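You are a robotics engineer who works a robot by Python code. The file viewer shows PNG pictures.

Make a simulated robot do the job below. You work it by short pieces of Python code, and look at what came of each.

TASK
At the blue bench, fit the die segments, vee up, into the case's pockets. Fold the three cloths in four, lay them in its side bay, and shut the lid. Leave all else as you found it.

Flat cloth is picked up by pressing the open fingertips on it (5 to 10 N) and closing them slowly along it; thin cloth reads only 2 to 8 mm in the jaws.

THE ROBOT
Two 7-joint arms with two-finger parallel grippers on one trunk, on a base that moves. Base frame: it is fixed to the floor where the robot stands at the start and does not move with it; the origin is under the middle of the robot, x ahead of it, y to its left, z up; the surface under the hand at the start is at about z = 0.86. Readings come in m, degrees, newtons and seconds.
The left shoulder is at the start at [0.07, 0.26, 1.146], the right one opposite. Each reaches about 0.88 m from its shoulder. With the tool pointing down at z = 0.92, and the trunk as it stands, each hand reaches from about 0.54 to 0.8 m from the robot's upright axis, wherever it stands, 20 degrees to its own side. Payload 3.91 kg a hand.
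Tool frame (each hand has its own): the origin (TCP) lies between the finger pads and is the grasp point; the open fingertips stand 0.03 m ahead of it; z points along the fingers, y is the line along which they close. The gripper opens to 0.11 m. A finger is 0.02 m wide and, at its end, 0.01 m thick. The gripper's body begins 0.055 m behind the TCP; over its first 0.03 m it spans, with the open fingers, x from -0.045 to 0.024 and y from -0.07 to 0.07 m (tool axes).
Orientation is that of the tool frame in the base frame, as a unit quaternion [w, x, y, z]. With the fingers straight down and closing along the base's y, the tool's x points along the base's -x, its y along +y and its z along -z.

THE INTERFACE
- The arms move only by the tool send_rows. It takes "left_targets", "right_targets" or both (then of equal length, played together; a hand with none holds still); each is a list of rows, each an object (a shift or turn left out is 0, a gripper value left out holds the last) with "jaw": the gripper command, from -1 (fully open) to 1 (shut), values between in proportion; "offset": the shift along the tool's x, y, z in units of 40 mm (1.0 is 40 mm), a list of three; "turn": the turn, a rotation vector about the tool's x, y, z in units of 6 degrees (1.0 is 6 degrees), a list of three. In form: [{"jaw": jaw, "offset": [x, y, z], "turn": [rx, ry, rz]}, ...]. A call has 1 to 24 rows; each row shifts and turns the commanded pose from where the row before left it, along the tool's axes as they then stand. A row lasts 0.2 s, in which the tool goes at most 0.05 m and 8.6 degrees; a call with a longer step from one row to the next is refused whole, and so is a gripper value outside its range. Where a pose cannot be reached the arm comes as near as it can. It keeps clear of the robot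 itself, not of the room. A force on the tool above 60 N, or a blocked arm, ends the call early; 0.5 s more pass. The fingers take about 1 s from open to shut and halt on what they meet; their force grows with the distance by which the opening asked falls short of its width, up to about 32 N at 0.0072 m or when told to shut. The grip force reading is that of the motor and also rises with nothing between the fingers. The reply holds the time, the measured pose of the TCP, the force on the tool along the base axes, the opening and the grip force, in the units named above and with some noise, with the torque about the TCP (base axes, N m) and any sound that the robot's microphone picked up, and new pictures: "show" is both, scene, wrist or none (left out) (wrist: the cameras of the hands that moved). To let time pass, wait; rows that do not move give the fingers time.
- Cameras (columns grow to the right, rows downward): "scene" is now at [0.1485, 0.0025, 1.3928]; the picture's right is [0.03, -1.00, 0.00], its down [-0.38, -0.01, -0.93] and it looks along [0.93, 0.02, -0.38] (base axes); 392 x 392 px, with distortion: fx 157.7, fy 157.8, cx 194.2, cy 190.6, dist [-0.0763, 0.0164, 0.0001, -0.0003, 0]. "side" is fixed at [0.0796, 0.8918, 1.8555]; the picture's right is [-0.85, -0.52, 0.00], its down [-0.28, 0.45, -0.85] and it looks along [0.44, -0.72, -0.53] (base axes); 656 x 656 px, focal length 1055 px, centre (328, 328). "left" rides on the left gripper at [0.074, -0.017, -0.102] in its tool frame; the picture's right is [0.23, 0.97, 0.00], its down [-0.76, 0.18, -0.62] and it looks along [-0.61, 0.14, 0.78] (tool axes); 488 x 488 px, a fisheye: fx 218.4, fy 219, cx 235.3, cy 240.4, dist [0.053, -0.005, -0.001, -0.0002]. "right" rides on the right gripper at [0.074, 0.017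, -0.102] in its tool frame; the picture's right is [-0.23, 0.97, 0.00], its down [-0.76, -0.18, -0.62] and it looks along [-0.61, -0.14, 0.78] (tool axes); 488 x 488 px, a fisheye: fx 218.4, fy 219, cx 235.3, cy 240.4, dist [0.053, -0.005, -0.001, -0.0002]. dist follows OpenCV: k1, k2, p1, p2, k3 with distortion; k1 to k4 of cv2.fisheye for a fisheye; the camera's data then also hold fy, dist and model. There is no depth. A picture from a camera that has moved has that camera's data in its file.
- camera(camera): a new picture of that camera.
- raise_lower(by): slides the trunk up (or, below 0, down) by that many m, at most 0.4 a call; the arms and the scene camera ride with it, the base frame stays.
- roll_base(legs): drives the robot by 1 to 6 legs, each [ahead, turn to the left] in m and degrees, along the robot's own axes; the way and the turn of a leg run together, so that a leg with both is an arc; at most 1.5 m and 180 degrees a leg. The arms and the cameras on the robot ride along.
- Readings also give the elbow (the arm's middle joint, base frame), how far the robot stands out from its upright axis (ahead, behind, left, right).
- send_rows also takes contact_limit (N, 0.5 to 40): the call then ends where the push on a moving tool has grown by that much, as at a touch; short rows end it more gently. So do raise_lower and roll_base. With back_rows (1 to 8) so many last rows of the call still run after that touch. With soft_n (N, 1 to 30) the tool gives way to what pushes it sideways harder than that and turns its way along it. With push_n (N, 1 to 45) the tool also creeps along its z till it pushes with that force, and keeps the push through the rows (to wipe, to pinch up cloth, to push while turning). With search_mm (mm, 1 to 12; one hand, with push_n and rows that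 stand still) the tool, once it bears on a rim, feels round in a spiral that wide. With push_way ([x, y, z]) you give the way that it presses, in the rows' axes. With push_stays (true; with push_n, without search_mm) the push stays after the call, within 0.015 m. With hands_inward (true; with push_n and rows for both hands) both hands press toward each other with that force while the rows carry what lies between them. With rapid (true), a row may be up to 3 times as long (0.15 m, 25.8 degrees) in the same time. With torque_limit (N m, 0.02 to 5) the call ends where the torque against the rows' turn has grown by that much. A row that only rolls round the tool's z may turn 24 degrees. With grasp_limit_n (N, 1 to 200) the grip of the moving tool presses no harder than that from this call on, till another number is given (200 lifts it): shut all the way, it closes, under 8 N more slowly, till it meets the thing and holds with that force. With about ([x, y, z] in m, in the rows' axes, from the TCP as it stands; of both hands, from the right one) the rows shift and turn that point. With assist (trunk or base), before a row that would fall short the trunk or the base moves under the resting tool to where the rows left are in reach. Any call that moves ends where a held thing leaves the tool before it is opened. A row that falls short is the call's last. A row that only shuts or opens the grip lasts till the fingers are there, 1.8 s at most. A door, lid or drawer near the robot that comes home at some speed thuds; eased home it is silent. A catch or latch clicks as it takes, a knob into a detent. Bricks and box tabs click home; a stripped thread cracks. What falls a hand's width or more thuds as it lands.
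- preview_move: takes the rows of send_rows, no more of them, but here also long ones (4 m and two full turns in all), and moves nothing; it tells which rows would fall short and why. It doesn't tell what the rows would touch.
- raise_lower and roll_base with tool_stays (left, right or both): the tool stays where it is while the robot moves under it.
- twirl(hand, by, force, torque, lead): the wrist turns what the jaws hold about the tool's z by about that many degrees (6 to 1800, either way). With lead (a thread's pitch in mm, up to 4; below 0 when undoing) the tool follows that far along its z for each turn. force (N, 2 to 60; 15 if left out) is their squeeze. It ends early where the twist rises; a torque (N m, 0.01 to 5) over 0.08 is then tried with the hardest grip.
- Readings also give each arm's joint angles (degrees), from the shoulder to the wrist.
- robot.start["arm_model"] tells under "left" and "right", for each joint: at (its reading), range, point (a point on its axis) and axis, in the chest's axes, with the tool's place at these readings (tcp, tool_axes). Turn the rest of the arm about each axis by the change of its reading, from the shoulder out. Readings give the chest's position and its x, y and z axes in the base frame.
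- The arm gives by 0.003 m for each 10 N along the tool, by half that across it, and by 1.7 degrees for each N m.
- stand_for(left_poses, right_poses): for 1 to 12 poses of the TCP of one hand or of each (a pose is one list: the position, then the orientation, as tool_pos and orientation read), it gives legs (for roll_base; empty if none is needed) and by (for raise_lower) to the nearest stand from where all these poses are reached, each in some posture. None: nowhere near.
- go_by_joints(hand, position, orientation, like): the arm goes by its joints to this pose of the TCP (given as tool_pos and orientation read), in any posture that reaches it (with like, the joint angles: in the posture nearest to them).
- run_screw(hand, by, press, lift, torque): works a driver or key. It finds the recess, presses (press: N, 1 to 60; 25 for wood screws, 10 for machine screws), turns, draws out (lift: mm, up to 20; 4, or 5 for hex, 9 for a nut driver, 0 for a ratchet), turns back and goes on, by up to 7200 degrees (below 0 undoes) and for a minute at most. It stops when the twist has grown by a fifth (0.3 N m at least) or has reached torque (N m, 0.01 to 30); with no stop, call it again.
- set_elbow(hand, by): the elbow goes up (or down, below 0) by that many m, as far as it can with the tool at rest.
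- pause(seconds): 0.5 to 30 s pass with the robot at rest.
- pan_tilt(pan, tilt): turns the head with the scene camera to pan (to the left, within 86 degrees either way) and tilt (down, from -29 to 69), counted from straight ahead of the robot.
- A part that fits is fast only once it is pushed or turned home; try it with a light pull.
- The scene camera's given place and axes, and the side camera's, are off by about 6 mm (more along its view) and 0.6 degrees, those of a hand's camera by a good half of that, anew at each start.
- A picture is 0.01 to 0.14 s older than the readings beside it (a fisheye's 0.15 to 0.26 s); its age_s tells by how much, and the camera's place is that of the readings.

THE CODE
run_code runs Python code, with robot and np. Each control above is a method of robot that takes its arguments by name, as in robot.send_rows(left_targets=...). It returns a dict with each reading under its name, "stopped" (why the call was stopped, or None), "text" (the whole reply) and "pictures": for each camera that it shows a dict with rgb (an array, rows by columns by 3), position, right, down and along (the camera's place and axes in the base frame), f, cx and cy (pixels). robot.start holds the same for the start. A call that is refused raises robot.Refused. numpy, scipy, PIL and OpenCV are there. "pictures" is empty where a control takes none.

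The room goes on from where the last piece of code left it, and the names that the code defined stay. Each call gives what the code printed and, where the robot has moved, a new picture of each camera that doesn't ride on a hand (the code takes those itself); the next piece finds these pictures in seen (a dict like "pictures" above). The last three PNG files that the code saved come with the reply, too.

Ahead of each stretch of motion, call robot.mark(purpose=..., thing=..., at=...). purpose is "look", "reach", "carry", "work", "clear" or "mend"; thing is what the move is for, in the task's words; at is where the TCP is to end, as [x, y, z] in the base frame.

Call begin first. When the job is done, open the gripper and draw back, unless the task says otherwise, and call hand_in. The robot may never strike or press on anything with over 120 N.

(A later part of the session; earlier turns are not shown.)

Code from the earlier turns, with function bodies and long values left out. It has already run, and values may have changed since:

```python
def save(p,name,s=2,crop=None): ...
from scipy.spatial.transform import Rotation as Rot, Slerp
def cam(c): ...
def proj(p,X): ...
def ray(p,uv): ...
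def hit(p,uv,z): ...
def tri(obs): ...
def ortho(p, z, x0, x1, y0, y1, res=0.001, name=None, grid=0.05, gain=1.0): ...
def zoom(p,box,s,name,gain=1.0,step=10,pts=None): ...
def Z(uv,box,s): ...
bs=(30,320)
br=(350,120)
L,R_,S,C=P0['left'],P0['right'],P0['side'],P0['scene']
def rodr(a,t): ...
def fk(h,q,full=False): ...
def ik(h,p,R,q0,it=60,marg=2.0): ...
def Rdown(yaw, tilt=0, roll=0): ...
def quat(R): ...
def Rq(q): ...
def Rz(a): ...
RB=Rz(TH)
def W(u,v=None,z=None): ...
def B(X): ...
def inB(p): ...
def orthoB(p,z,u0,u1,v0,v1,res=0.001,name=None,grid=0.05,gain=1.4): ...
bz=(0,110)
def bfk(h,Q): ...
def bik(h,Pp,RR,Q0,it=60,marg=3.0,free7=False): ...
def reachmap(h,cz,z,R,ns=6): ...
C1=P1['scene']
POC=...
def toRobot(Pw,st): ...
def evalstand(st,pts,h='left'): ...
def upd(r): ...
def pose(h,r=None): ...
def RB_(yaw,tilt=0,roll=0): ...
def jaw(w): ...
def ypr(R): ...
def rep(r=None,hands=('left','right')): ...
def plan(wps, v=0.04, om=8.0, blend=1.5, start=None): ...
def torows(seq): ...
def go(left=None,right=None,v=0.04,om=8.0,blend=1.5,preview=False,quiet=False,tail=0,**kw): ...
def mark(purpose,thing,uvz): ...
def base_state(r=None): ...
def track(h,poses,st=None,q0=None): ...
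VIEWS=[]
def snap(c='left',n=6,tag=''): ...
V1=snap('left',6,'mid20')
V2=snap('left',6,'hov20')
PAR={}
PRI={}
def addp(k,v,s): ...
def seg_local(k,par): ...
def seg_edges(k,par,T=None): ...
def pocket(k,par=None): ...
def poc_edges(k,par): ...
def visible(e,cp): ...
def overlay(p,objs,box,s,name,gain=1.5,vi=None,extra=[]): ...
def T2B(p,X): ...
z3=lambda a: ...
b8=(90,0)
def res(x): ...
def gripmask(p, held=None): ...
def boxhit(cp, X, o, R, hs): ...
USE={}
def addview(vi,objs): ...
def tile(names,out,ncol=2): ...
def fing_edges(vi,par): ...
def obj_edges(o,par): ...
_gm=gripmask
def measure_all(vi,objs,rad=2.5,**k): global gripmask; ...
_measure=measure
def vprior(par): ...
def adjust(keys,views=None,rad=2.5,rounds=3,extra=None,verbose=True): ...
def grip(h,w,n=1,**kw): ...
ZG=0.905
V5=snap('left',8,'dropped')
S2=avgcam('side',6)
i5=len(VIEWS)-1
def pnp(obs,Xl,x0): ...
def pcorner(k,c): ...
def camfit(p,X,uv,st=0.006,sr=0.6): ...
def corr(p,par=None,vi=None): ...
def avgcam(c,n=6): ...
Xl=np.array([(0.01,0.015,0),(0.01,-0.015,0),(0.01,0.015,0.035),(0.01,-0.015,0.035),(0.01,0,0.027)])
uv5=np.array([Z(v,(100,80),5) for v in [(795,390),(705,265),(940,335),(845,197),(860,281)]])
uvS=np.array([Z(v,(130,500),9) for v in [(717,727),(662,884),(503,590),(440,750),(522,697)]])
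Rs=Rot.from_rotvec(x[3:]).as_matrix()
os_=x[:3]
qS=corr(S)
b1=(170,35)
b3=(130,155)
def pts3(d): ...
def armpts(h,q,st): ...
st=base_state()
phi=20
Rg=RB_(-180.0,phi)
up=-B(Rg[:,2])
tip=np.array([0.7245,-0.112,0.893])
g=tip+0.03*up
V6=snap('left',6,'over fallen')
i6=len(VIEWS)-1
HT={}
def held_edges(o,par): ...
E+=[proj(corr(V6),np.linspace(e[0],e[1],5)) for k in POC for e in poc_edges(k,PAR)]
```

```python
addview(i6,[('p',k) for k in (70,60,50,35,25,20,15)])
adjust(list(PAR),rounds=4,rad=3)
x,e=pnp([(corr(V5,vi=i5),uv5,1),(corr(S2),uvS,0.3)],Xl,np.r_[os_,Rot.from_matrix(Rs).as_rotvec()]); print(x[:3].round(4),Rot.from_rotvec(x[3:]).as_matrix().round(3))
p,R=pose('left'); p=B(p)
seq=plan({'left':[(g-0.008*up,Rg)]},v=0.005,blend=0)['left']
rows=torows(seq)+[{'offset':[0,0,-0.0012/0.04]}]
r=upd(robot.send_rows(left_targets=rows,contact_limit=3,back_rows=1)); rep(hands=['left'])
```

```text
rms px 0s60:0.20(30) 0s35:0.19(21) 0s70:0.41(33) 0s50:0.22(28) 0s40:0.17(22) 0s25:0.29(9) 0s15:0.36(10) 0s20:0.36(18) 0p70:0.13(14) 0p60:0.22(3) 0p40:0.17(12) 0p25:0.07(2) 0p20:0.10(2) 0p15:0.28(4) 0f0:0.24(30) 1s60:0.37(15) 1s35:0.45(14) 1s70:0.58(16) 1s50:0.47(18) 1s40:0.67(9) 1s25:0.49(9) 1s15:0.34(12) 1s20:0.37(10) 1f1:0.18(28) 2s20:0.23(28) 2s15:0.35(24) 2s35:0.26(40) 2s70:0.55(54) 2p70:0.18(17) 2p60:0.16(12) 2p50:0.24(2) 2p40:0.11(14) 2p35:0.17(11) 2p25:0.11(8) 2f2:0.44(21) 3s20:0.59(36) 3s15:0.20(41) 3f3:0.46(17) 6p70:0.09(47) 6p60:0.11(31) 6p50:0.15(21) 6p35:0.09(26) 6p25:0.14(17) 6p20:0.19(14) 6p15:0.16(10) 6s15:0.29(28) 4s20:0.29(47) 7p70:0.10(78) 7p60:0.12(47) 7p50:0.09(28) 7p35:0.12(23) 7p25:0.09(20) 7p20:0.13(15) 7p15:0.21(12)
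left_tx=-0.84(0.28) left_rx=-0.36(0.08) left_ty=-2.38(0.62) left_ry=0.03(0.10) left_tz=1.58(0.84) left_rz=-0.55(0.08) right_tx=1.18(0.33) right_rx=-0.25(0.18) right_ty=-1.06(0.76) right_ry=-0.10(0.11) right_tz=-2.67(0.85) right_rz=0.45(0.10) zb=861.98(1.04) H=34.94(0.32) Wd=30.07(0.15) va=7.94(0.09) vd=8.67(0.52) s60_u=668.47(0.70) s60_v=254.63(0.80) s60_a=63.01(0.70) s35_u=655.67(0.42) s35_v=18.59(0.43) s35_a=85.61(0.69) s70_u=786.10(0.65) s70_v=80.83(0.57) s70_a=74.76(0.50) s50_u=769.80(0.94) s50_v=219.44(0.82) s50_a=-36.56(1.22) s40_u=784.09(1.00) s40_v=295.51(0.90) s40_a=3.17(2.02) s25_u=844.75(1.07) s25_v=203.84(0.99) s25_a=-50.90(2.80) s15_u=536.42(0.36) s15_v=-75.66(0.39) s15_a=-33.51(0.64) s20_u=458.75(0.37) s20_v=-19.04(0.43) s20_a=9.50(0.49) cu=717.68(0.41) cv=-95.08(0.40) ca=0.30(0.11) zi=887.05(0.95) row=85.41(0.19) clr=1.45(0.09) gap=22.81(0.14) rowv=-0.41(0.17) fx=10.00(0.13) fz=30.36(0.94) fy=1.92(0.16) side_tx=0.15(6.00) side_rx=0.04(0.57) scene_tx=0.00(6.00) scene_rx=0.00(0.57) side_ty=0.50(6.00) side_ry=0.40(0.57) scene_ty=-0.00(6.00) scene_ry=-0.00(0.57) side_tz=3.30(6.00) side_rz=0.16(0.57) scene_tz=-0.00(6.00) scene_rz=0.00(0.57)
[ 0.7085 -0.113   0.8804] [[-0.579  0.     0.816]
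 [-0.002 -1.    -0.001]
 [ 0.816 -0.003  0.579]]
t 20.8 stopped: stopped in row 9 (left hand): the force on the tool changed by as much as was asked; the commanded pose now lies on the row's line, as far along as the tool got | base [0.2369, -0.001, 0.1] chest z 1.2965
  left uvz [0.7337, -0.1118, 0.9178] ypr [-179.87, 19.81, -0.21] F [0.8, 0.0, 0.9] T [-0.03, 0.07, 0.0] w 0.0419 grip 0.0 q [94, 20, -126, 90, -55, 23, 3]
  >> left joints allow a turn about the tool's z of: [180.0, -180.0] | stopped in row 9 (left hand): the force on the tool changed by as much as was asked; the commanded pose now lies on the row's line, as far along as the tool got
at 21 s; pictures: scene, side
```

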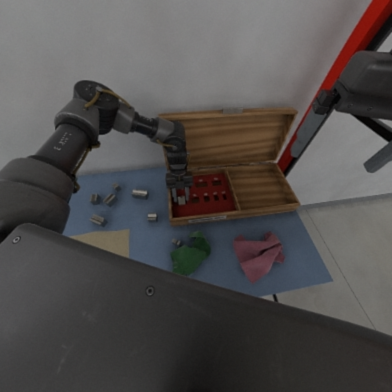

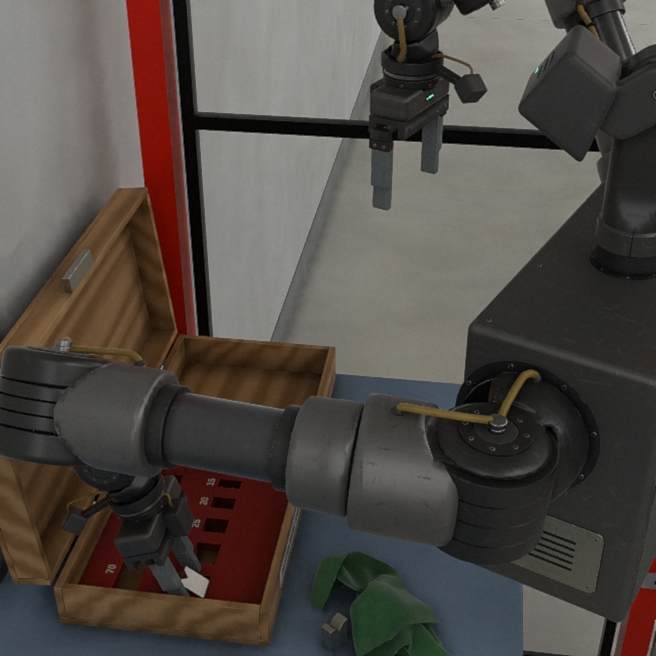

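```python
grip('left',0.0); rep(hands=['left'])
V7=snap('left',6,'regrip')
p,R=pose('left'); pB=B(p); RBt=RB.T@R
os2=x[:3]+[0,0,-0.001]; Rs2=Rot.from_rotvec(x[3:]).as_matrix()
HT['h20']=(RBt.T@(os2-pB),RBt.T@Rs2); print(HT['h20'][0].round(4),HT['h20'][1].round(3))
go(left=[(pB+[0.004,0,0.018],None,None,0.012),(pB+[-0.004,-0.012,0.035],RB_(-190,0))],v=0.02)
V8=snap('left',6,'lifted')
zoom(V7,(170,150,330,290),4,'a',1.8); zoom(V8,(170,150,330,290),4,'b',1.8); tile(['a','b'],'z1')
```

```text
t 21.3 stopped: None | base [0.2369, -0.001, 0.1] chest z 1.2966
  left uvz [0.7339, -0.1118, 0.9178] ypr [-179.85, 20.18, -0.17] F [-0.0, -0.3, 1.0] T [0.05, 0.01, 0.0] w 0.0295 grip 32.1 q [94, 20, -126, 90, -55, 24, 2]
  >> left joints allow a turn about the tool's z of: [180.0, -180.0]
[-0.0105  0.0012  0.0448] [[-0.825 -0.001  0.566]
 [-0.001  1.     0.001]
 [-0.566  0.001 -0.825]]
t 22.9 stopped: None | base [0.2369, -0.001, 0.1] chest z 1.2966
  left uvz [0.7294, -0.1234, 0.9528] ypr [169.79, -0.23, 0.02] F [0.6, -0.2, -1.9] T [0.04, 0.06, 0.0] w 0.0295 grip 31.8 q [100, 19, -125, 107, -57, 0, 8]
  >> left joints allow a turn about the tool's z of: [180.0, -170.0]
at 23 s; pictures: scene, side, z1.png
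```

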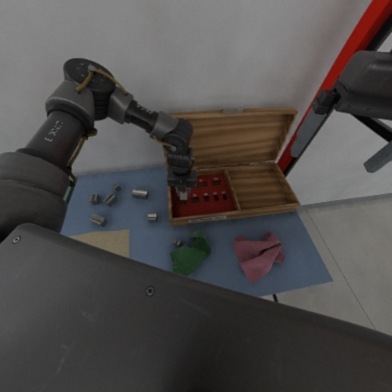

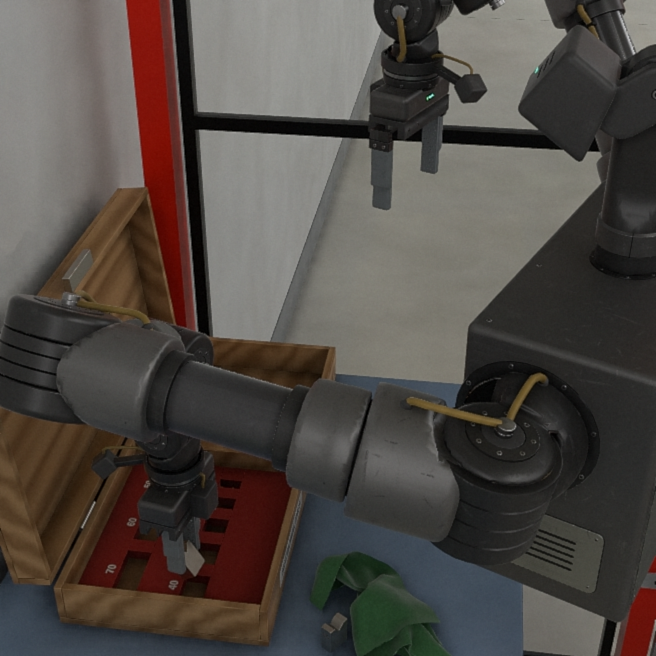

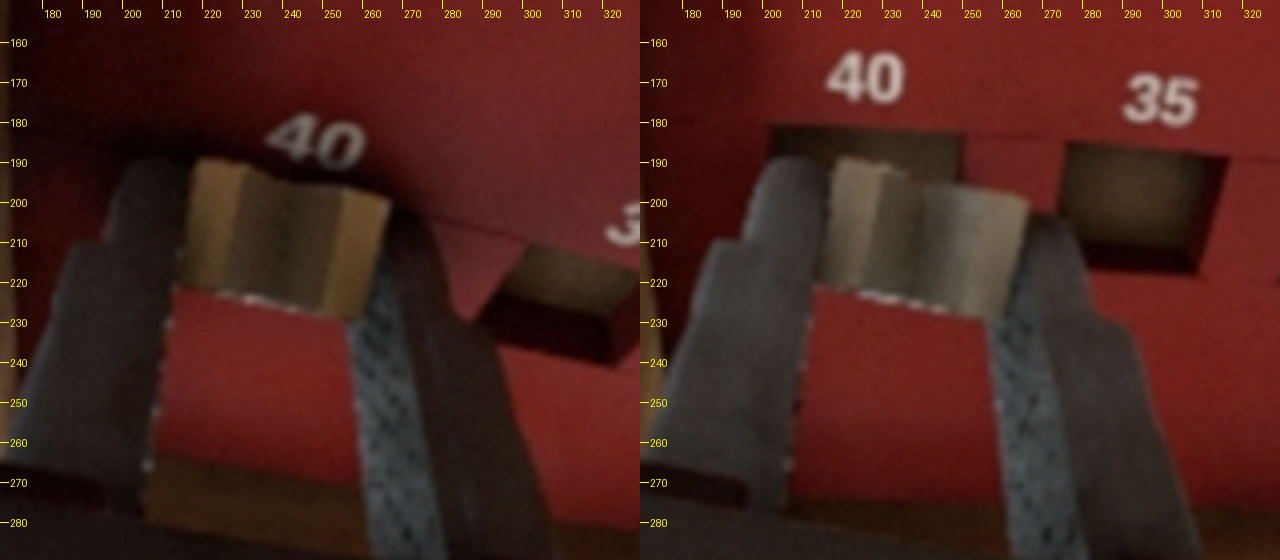

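```python
def addheld(n,sx=0.001,sy=0.0005,sz=0.001,sya=0.3,spi=1.0,slo=0.3):
    for a,s in zip(['x','y','z','ya','pi','lo'],[sx,sy,sz,sya,spi,slo]): addp(n+'_'+a,0,s)
def heldT(n,par=None):
    par=par or PAR; Tp,TR=HT[n]
    return Tp+TR@np.array([par[n+'_x'],par[n+'_y'],par[n+'_z']]),TR@Rot.from_euler('ZYX',[par[n+'_ya'],par[n+'_pi'],par[n+'_lo']],degrees=True).as_matrix()
def toolfor(n,k,dz,sgn=90,duv=(0,0)):
    t,R=heldT(n); Rseg=Rz(sgn+PAR['ca']); Rt=Rseg@R.T
    return pocket(k)+[duv[0],duv[1],dz]-Rt@t,RB@Rt
Tp,TR=HT['h20']; a=np.degrees(np.arctan2(-TR[2,0],TR[0,0])); TR=Rot.from_euler('y',a,degrees=True).as_matrix(); HT['h20']=(np.array([Tp[0],0,Tp[2]]),TR); addheld('h20')
ph,Rh=toolfor('h20',20,0.008); print(ph.round(4),ypr(Rh))
mark('mend','die segment 20',ph-[0,0,0.023])
go(left=[(ph+[0,0.01,0.02],Rh),(ph,Rh,None,0.015)],v=0.03)
V9=snap('left',8,'hover p20'); i9=len(VIEWS)-1
overlay(V9,[('p',k) for k in POC]+[('h',20,'h20',i9)],(150,90,350,290),6,'z1',gain=1.7)
```

```text
[ 0.7185 -0.2568  0.9379] [ 90.3  -34.46  -0.  ]
t 26.2 stopped: None | base [0.2369, -0.001, 0.1] chest z 1.2972
  left uvz [0.7192, -0.2574, 0.9377] ypr [90.53, -34.19, 0.26] F [-0.1, 0.4, -1.6] T [-0.02, -0.01, 0.0] w 0.0295 grip 31.7 q [91, 21, -123, 103, -24, -12, -83]
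  >> left joints allow a turn about the tool's z of: [100.0, -270.0]
at 26 s; pictures: scene, side, z1.png
```

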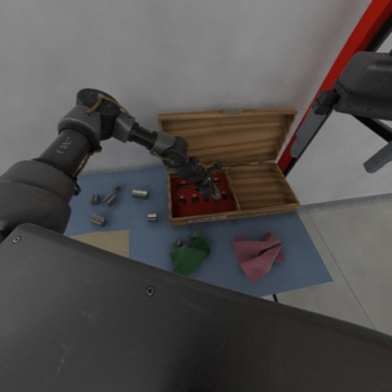

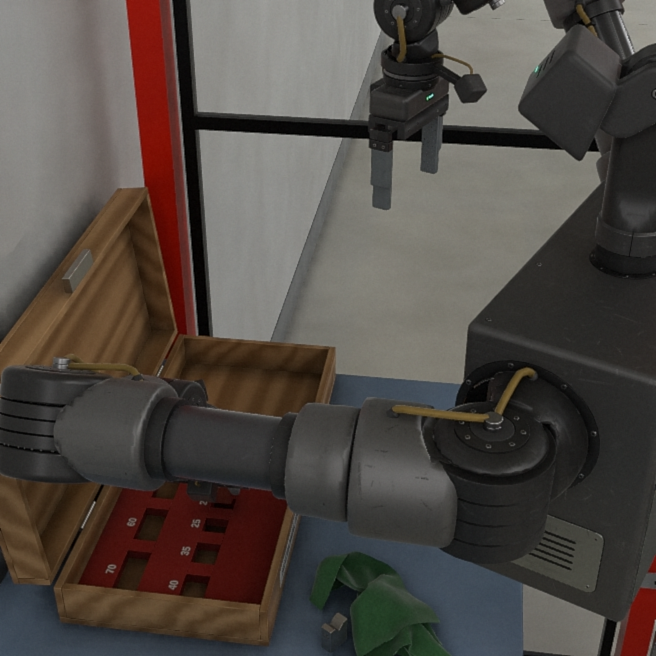

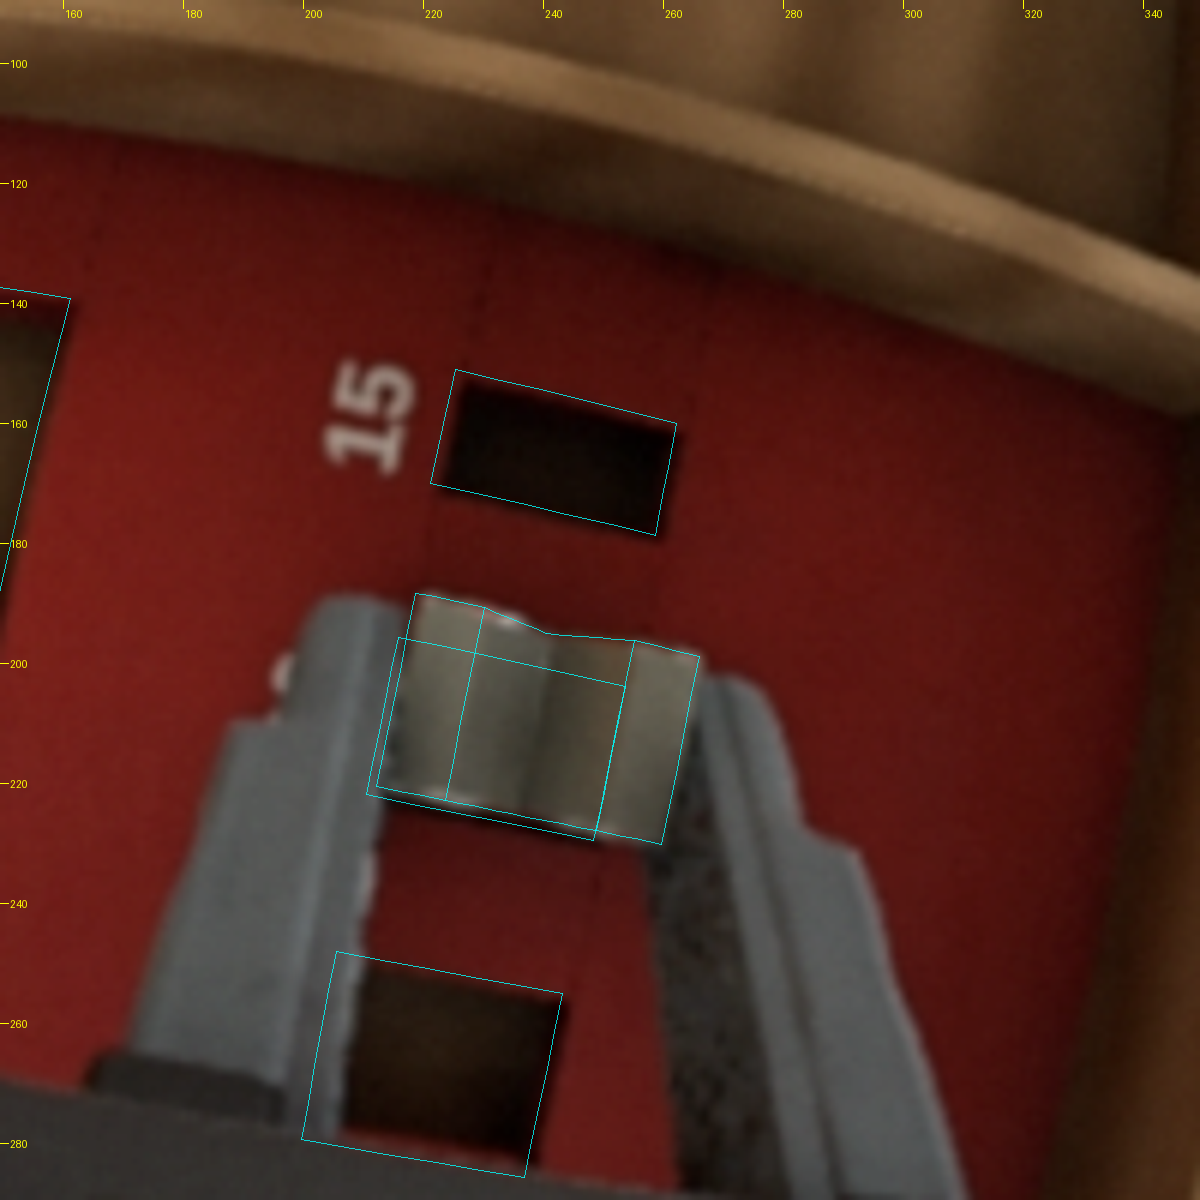

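```python
def measure_all(vi,objs,rad=2.5,**k):
    global gripmask
    p=VIEWS[vi]; p['occ']=[]
    for o in objs:
        if o[0]=='h':
            t,R=heldT(o[2]); tp,tR=p['tool']; Rw=RB.T@tR@R; p['occ'].append((B(tR@t+tp)+Rw@[0,0,0.0175],Rw,np.array([o[1]/2000+0.0012,0.0165,0.0187]),o))
    for kk in p.get('placed',[]): p['occ'].append((pocket(kk)+[0,0,0.0025],Rz(90+PAR['ca']),np.array([kk/2000+0.0015,0.0165,0.019]),('x',kk)))
    a=_measure(vi,[o for o in objs if o[0] in 'sp'],rad,**k)
    gripmask=lambda p:np.zeros(p['rgb'].shape[:2],np.uint8)
    try:
        b=_measure(vi,[o for o in objs if o[0] in 'fh'],rad,**k)
        keep=[]; q=corr(p); tp,tR=p['tool']
        for m in b:
            if m[0][0]=='h':
                e=obj_edges(m[0],PAR)[m[1]]; X=e[0]+(e[1]-e[0])*m[2]; w=p['w']/2
                if any(boxhit(q['position'],X,T2B(p,(0,s*(w+0.006),-0.012)),RB.T@tR,np.array([0.011,0.0075,0.043])) or boxhit(q['position'],X+(X-q['position'])*0.06,T2B(p,(0,s*(w+0.006),-0.012)),RB.T@tR,np.array([0.011,0.0065,0.043])) for s in(1,-1)): continue
            keep.append(m)
    finally: gripmask=_gm
    return a+keep
measure=measure_all
for vi in (0,2,3): USE[vi]=[o for o in USE[vi] if o[0]!='f']
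PRI['zi']=(0.886,0.0005); PRI['zb']=(0.8605,0.001); PRI['fx']=(0.010,0.0004); PRI['fz']=(0.030,0.0006); PRI['fy']=(0,0.0002)
PRI['h20_y']=(0,0.0002)
addview(i9,[('p',k) for k in POC]+[('h',20,'h20',i9)])
allkeys=lambda:[k for k in PAR if not k.startswith(('side','scene'))]
adjust(allkeys(),rounds=4,rad=2.5)
def truetool(vi):
    p=VIEWS[vi]; a=corr(p); b=corr(p,vi=vi); Ma=np.array([a['right'],a['down'],a['along']]).T; Mb=np.array([b['right'],b['down'],b['along']]).T
    D=Mb@Ma.T; tp,tR=p['tool']; return D@(B(tp)-a['position'])+b['position'],D@RB.T@tR
def offset(vi,n,k):
    tp,tR=truetool(vi); t,R=heldT(n); o=tp+tR@t; Rw=tR@R
    e=Rot.from_matrix(Rz(90+PAR['ca']).T@Rw).as_euler('ZYX',degrees=True)
    print('segment bottom minus pocket (mm)',((o-pocket(k))*1000).round(2),'yaw/pitch/roll off',e.round(2),'| view shift',((tp-B(VIEWS[vi]['tool'][0]))*1000).round(2)); return o,Rw
o,Rw=offset(i9,'h20',20)
overlay(V9,[('p',k) for k in POC]+[('h',20,'h20',i9)],(150,90,350,290),6,'z1',gain=1.7,vi=i9)
```

```text
rms px 0s60:0.19(30) 0s35:0.19(22) 0s70:0.43(33) 0s50:0.22(28) 0s40:0.17(22) 0s25:0.27(7) 0s15:0.34(10) 0s20:0.37(18) 0p70:0.13(14) 0p60:0.19(3) 0p40:0.17(12) 0p25:0.14(1) 0p20:0.09(1) 0p15:0.24(4) 1s60:0.38(14) 1s35:0.44(15) 1s70:0.49(14) 1s50:0.46(18) 1s40:0.63(9) 1s25:0.49(9) 1s15:0.34(12) 1s20:0.30(10) 1f1:0.16(28) 2s20:0.24(28) 2s15:0.35(24) 2s35:0.26(40) 2s70:0.56(54) 2p70:0.17(17) 2p60:0.15(12) 2p50:0.15(2) 2p40:0.11(14) 2p35:0.18(11) 2p25:0.10(6) 3s20:0.58(36) 3s15:0.21(42) 6p70:0.09(47) 6p60:0.11(31) 6p50:0.14(21) 6p35:0.10(26) 6p25:0.15(17) 6p20:0.20(14) 6p15:0.16(10) 6s15:0.29(28) 4s20:0.29(47) 7p70:0.12(78) 7p60:0.10(47) 7p50:0.10(28) 7p35:0.14(23) 7p25:0.09(20) 7p20:0.14(15) 7p15:0.20(12) 10p60:0.08(18) 10p50:0.11(45) 10p25:0.14(9) 10p20:0.38(8) 10p15:0.14(25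) 10h20:0.25(31)
left_tx=-1.35(0.33) left_rx=-0.25(0.08) left_ty=-2.35(0.41) left_ry=0.07(0.09) left_tz=3.81(0.48) left_rz=-0.64(0.09) right_tx=0.74(0.33) right_rx=-0.05(0.15) right_ty=-0.97(0.59) right_ry=0.05(0.11) right_tz=1.96(0.73) right_rz=0.45(0.10) zb=860.68(0.54) H=34.94(0.30) Wd=29.89(0.15) va=7.88(0.08) vd=8.63(0.50) s60_u=667.51(0.71) s60_v=253.79(0.76) s60_a=63.03(0.69) s35_u=654.75(0.40) s35_v=18.08(0.40) s35_a=85.63(0.68) s70_u=784.82(0.63) s70_v=80.38(0.52) s70_a=74.76(0.50) s50_u=768.38(0.93) s50_v=218.54(0.78) s50_a=-36.62(1.21) s40_u=782.58(1.02) s40_v=294.40(0.85) s40_a=3.19(2.01) s25_u=842.79(1.10) s25_v=203.05(1.06) s25_a=-51.01(3.32) s15_u=535.79(0.32) s15_v=-76.03(0.33) s15_a=-33.41(0.63) s20_u=458.23(0.36) s20_v=-19.73(0.35) s20_a=9.78(0.48) cu=716.54(0.34) cv=-95.03(0.33) ca=0.37(0.09) zi=885.87(0.42) row=85.08(0.15) clr=1.34(0.07) gap=22.56(0.10) rowv=-0.33(0.15) fx=9.62(0.19) fz=29.93(0.58) fy=0.01(0.19) h20_x=0.00(0.54) h20_y=-0.01(0.18) h20_z=0.22(0.76) h20_ya=-0.09(0.29) h20_pi=0.41(0.88) h20_lo=-0.00(0.27)
segment bottom minus pocket (mm) [ 1.62 -1.33  9.17] yaw/pitch/roll off [-0.08  0.16  0.19] | view shift [ 0.11 -0.13  0.09]
at 26 s; pictures: z1.png
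```

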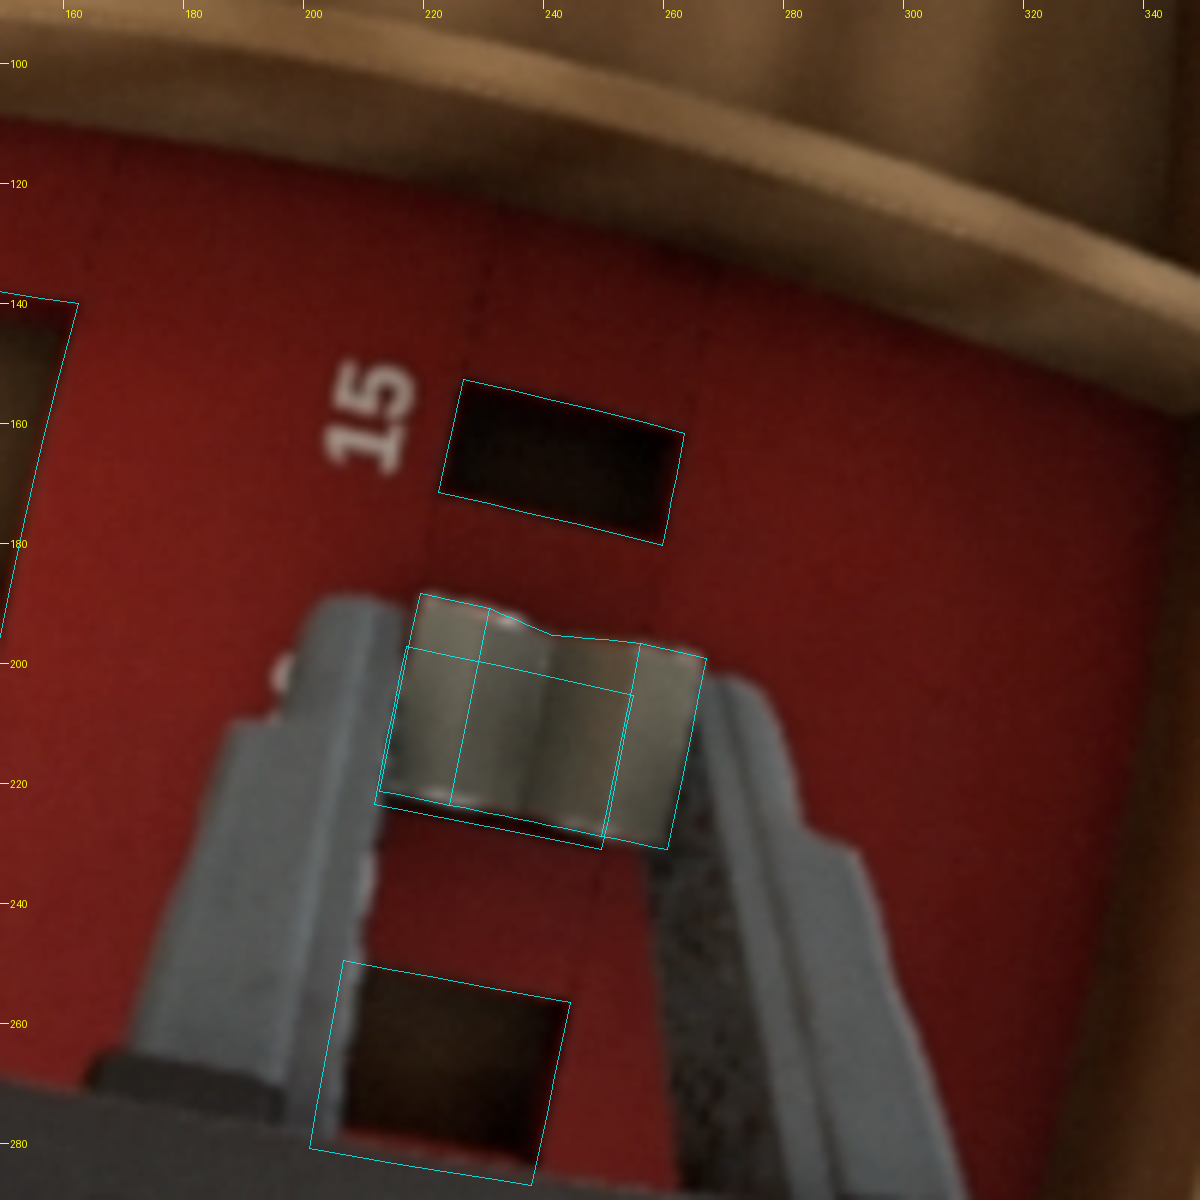

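```python
CAMT={}
for c,v in (('left',L),('right',R_)):
    Ts=[]
    for vv in VIEWS:
        if vv['cam']==c:
            tp,tR=vv['tool']; M=np.array([vv['right'],vv['down'],vv['along']]).T
            Ts.append((tR.T@(vv['position']-tp),tR.T@M))
    CAMT[c]=(np.median([t[0] for t in Ts],0),Rot.from_matrix(np.array([t[1] for t in Ts])).mean().as_matrix())
    for t in Ts: print(c,(t[0]*1000).round(2),np.degrees(Rot.from_matrix(CAMT[c][1].T@t[1]).as_rotvec()).round(2))
ps=[cam('left') for i in range(4)]; print([p['position'].tolist() for p in ps],[p['along'].tolist() for p in ps])
print(robot.camera(camera='left')['text'])
```

```text
left [  73.9  -17.8 -102.5] [-0.03 -0.15 -0.11]
left [  73.36  -17.53 -102.66] [-0.05  0.04 -0.09]
left [  73.78  -17.07 -102.56] [-0.03  0.05  0.  ]
left [  73.65  -17.02 -102.46] [-0.02  0.1   0.07]
left [  73.62  -17.16 -102.56] [-0.01  0.09  0.07]
left [  73.48  -16.96 -102.51] [-0.08  0.01 -0.01]
left [  73.38  -16.77 -102.48] [ 0.02 -0.03  0.08]
left [  73.4   -16.71 -102.47] [ 0.05 -0.05 -0.01]
left [  73.68  -16.85 -102.51] [ 0.01  0.03 -0.01]
left [  74.71  -17.01 -102.26] [ 0.14 -0.08  0.  ]
right [  74.53   16.65 -101.92] [-0. -0.  0.]
[[0.7808, 0.0402, 1.0642], [0.7808, 0.0402, 1.0642], [0.7808, 0.0402, 1.0642], [0.7808, 0.0402, 1.0642]] [[-0.1569, -0.0007, -0.9877], [-0.1569, -0.0007, -0.9877], [-0.1569, -0.0007, -0.9877], [-0.1569, -0.0007, -0.9877]]
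taken
at 26 s; pictures: none, as the robot has not moved
```

```python
Mx=np.diag([1,-1.,1])
CAMT['left']=(np.array([0.0736,-0.0170,-0.1025]),CAMT['left'][1])
CAMT['right']=(Mx@CAMT['left'][0],Mx@CAMT['left'][1]@np.diag([-1.,1,1]))
def toolcam(p,c):
    M=Rot.from_matrix(np.array([p['right'],p['down'],p['along']]).T).as_matrix(); R=M@CAMT[c][1].T; return np.array(p['position'])-R@CAMT[c][0],R
for vv in VIEWS: vv['tool']=toolcam(vv,vv['cam'])
print(VIEWS[1]['tool'][0],ypr(VIEWS[1]['tool'][1]))
_pose=pose
def pose(h,r=None):
    if r is not None: return _pose(h,r)
    return toolcam(cam(h),h)
adjust(allkeys(),rounds=2,rad=1.8,verbose=False)
print({k:round(PAR[k]*1000,2) for k in ['left_tx','left_ty','left_tz','h20_x','h20_y','h20_z','cu','cv','zi','zb']})
o,Rw=offset(i9,'h20',20)
def insert(vi,n,k,depth=0.017,lim=5):
    o,Rw=offset(vi,n,k); p,R=pose('left'); pB=B(p); d=pocket(k)-o
    Dr=Rz(90+PAR['ca'])@Rw.T; Rn=RB@Dr@RB.T@R
    pc=o+Dr@(pB-o)+[d[0],d[1],0]
    z0=pc[2]+d[2]
    seq=plan({'left':[((pc[0],pc[1],z0+0.0045),Rn,None,0.0025),((pc[0],pc[1],z0-depth),Rn,None,0.0045)]},blend=0)['left']
    r=upd(robot.send_rows(left_targets=torows(seq),contact_limit=lim)); rep(hands=['left'])
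    p2,_=pose('left'); print('aim',pc[:2].round(4),'now',B(p2).round(4),'depth mm',round((z0-B(p2)[2])*1000,1)); return z0-B(p2)[2]
dep=insert(i9,'h20',20)
```

```text
[ 0.35611446 -0.14774621  1.20130108] [-22.59   0.19   0.15]
{'left_tx': -1.65, 'left_ty': -2.4, 'left_tz': 3.42, 'h20_x': 1.11, 'h20_y': 0.11, 'h20_z': -1.59, 'cu': 716.66, 'cv': -94.78, 'zi': 886.0, 'zb': 860.89}
segment bottom minus pocket (mm) [ 1.58 -1.63  7.64] yaw/pitch/roll off [-0.08 -0.18 -0.05] | view shift [ 0.05 -0.03  0.08]
segment bottom minus pocket (mm) [ 1.58 -1.63  7.64] yaw/pitch/roll off [-0.08 -0.18 -0.05] | view shift [ 0.05 -0.03  0.08]
t 28.2 stopped: stopped in row 7 (left hand): the force on the tool changed by as much as was asked; the commanded pose now lies on the row's line, as far along as the tool got | base [0.2369, -0.001, 0.1] chest z 1.2971
  left uvz [0.7177, -0.2557, 0.917] ypr [90.63, -34.6, 0.46] F [0.2, 0.7, -1.4] T [-0.03, 0.01, -0.02] w 0.0295 grip 31.4 q [88, 21, -124, 102, -22, -13, -85]
  >> left joints allow a turn about the tool's z of: [90.0, -280.0] | stopped in row 7 (left hand): the force on the tool changed by as much as was asked; the commanded pose now lies on the row's line, as far along as the tool got
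aim [ 0.7179 -0.257 ] now [ 0.718  -0.2569  0.9172] depth mm 13.2
at 28 s; pictures: scene, side
```

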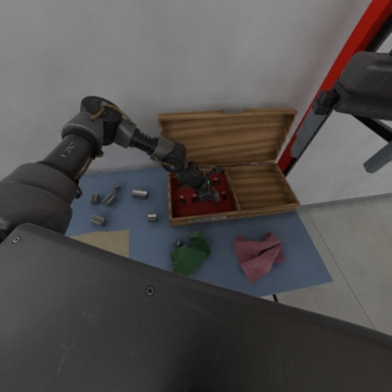

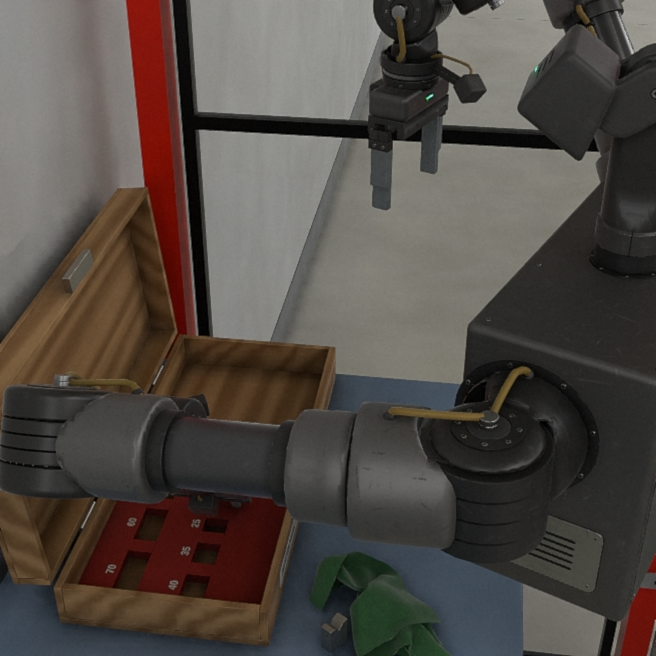

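```python
p,R=pose('left'); pB=B(p)
mark('clear','die segment 20',pB+[0,0.015,0.05])
grip('left',0.040)
s15=(PAR['s15_u'],PAR['s15_v']); y15=PAR['s15_a']-180
wp=[(pB+[0,0.008,0.03],None,0.040,0.02),(pB+[-0.03,0.04,0.075],RB_(-255,-15),0.040),((*s15,0.985),RB_(y15),0.040),((*s15,0.935),None,0.040,0.025)]
go(left=wp+[((*s15,ZG),None)],preview=True)
```

```text
15 rows; every row is in reach
at 29 s; pictures: scene, side
```

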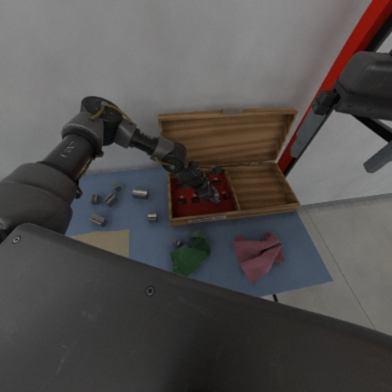

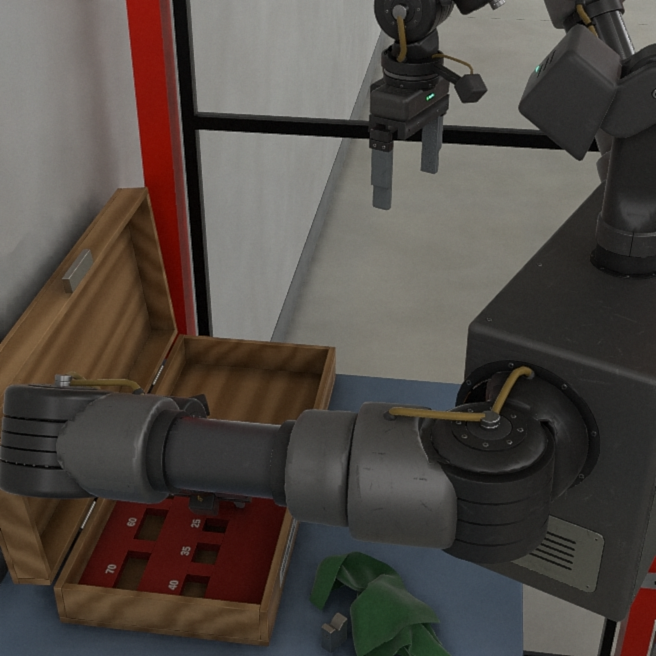

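```python
mark('reach','die segment 15',(*s15,ZG))
go(left=wp)
V10=snap('left',6,'hov15'); i10=len(VIEWS)-1
addview(i10,[('s',15)])
def refine(vi,keys,rad=2.0): adjust(keys+[k for k in PAR if k.startswith('v%d_'%vi)],views=[vi],rad=rad,rounds=3)
def segnow(vi,k):
    # segment pose as seen from this view, in told coordinates
    ks=['s%d_%s'%(k,a) for a in 'uva']; old=[PAR[x] for x in ks]
    for x,s in zip(ks,(0.002,0.002,2.0)): PRI[x]=(PAR[x],s)
    adjust(ks,views=[vi],rad=3,rounds=4); print('moved by',np.round((np.array([PAR[x] for x in ks])-old)*[1000,1000,1],2))
segnow(i10,15)
overlay(V10,[('s',15)],(170,130,330,290),5,'a',gain=1.8); zoom(avgcam('side',3),(130,440,290,600),5,'b',1.4,20); tile(['a','b'],'z1')
```

```text
t 32.1 stopped: None | base [0.2369, -0.001, 0.1] chest z 1.2966
  left uvz [0.5339, -0.0745, 0.9354] ypr [146.72, 0.12, -0.1] F [0.6, -0.3, -0.1] T [0.02, 0.09, -0.02] w 0.0396 grip 0.1 q [99, 1, -133, 141, -52, -25, 27]
  >> left joints allow a turn about the tool's z of: [200.0, -140.0]
rms px 11s15:0.22(44)
s15_u=534.33(0.12) s15_v=-77.24(0.10) s15_a=-33.62(0.62)
moved by [-1.53 -1.4  -0.24]
at 32 s; pictures: scene, side, z1.png
```

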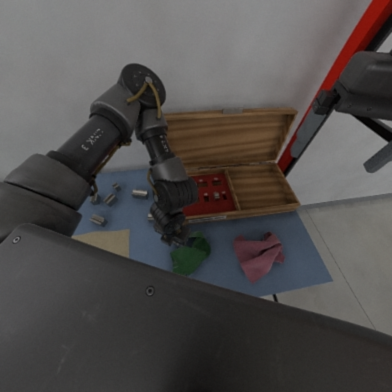

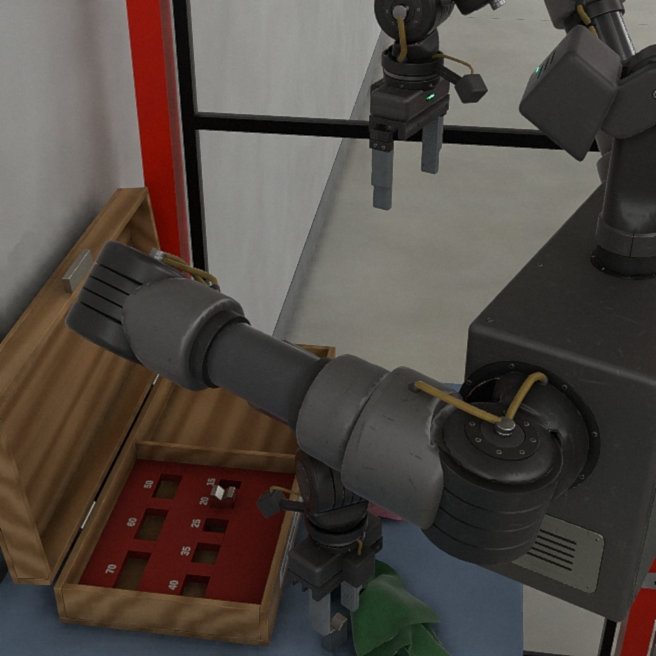

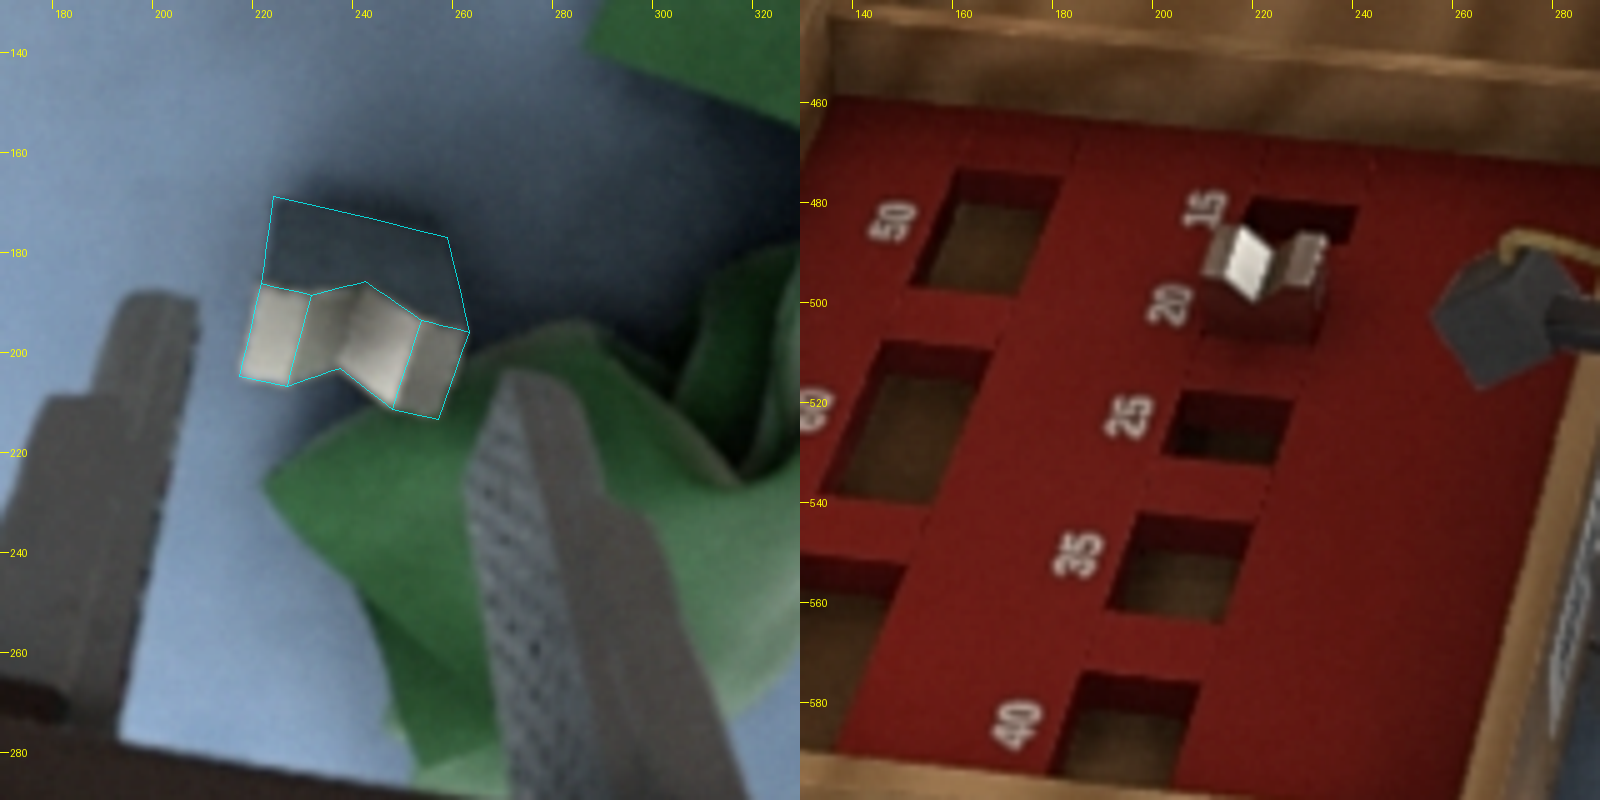

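```python
print(B(V10['tool'][0]).round(4),ypr(V10['tool'][1]))
X,e=tri([(corr(V10),(285,193.5)),(corr(V2),z3((1100,488))),(corr(L),Z((530,695),b8,8))]); print(X.round(4),e)
X2,e=tri([(corr(V10),(221.5,227)),(corr(V2),z3((876,428))),(corr(L),Z((797,545),b8,8))]); print(X2.round(4),e)
o=np.array([PAR['s15_u'],PAR['s15_v'],0]); Rl=Rz(PAR['s15_a'])
for t in np.linspace(0,1,6): print(((X+(X2-X)*t-o)@Rl).round(4))
```

```text
[ 0.5341 -0.0749  0.9352] [ 1.4668e+02 -2.0000e-02 -9.0000e-02]
[ 0.5227 -0.1107  0.8856] [array([1.5, 0.9]), array([-0.2, -0.9]), array([0.3, 0.1])]
[ 0.5029 -0.0477  0.8714] [array([-1.2, -1. ]), array([1.1, 1.2]), array([ 0.2, -0.4])]
[ 0.0088 -0.0343  0.8856]
[-0.0014 -0.026   0.8828]
[-0.0117 -0.0177  0.8799]
[-0.022  -0.0094  0.8771]
[-0.0322 -0.0011  0.8742]
[-0.0425  0.0072  0.8714]
at 32 s; pictures: none, as the robot has not moved
```

```python
ZG=0.908; PLACED=[20]
def pick(k,yaw,w=0.040,dl=0.0):
    t=np.array([PAR['s%d_u'%k],PAR['s%d_v'%k],ZG])+Rz(PAR['s%d_a'%k])@[dl,0,0]
    go(left=[(t+[0,0,0.018],RB_(yaw),w),(t,None,w)],v=0.012,blend=1,quiet=True)
    r=grip('left',0.0); rep(r,['left'])
    p,R=pose('left'); n='h%d'%k
    HT[n]=(np.array([0,0,B(p)[2]-PAR['zb']]),np.diag([-1.,1,-1])); addheld(n,sx=0.003,sy=0.0002,sz=0.0004,spi=0.3)
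    return 0.027<r['left_gripper_width']<0.032
def carry(k,via=[],dz=0.007,zc=0.985):
    n='h%d'%k; p,R=pose('left'); pB=B(p); ph,Rh=toolfor(n,k,dz)
    mark('carry','die segment %d'%k,ph-[0,0,dz+0.014])
    r=go(left=[((pB[0],pB[1],0.955),None,None,0.025),((pB[0],pB[1],zc),None)]+via+[((ph[0],ph[1],zc),Rh),(ph,Rh,None,0.02)],v=0.04)
    V=snap('left',8,'hover p%d'%k); vi=len(VIEWS)-1; V['placed']=list(PLACED)
    addview(vi,[('p',j) for j in POC if j not in PLACED]+[('h',k,n,vi)])
    for a in 'xyz': PRI['v%d_t%s'%(vi,a)]=(0,0.0008)
    if r['left_gripper_width']<0.02: print('LOST'); return vi
    refine(vi,[n+'_'+a for a in ['x','y','z','ya','pi','lo']],rad=3); offset(vi,n,k)
    overlay(V,USE[vi],(130,70,360,290),5,'z1',gain=1.7,vi=vi); return vi
if pick(15,PAR['s15_a']-180,0.038,0.001): vi=carry(15)
```

```text
t 33.9 stopped: None | base [0.2369, -0.001, 0.1] chest z 1.2982
  left uvz [0.5359, -0.0773, 0.9077] ypr [146.59, 0.11, 0.01] F [0.4, -0.1, 0.0] T [0.03, 0.06, -0.01] w 0.0295 grip 31.8 q [91, 5, -129, 137, -60, -27, 24]
  >> left joints allow a turn about the tool's z of: [190.0, -150.0]
t 37.3 stopped: None | base [0.2369, -0.001, 0.1] chest z 1.2966
  left uvz [0.7167, -0.3133, 0.9397] ypr [89.93, 0.06, -0.1] F [0.1, -0.3, -1.1] T [0.01, -0.0, -0.02] w 0.0295 grip 32.1 q [96, -10, -124, 72, -58, 16, -73]
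  >> left joints allow a turn about the tool's z of: [110.0, -260.0]
rms px 12p60:0.09(10) 12p50:0.13(41) 12p15:0.28(8) 12h15:0.27(34)
h15_x=0.47(0.26) h15_y=0.04(0.15) h15_z=0.23(0.42) h15_ya=0.01(0.27) h15_pi=0.08(0.25) h15_lo=-0.10(0.24)
segment bottom minus pocket (mm) [-1.31 -2.08  7.35] yaw/pitch/roll off [-0.39  0.12 -0.35] | view shift [-0.24 -0.97  0.59]
at 37 s; pictures: scene, side, z1.png
```

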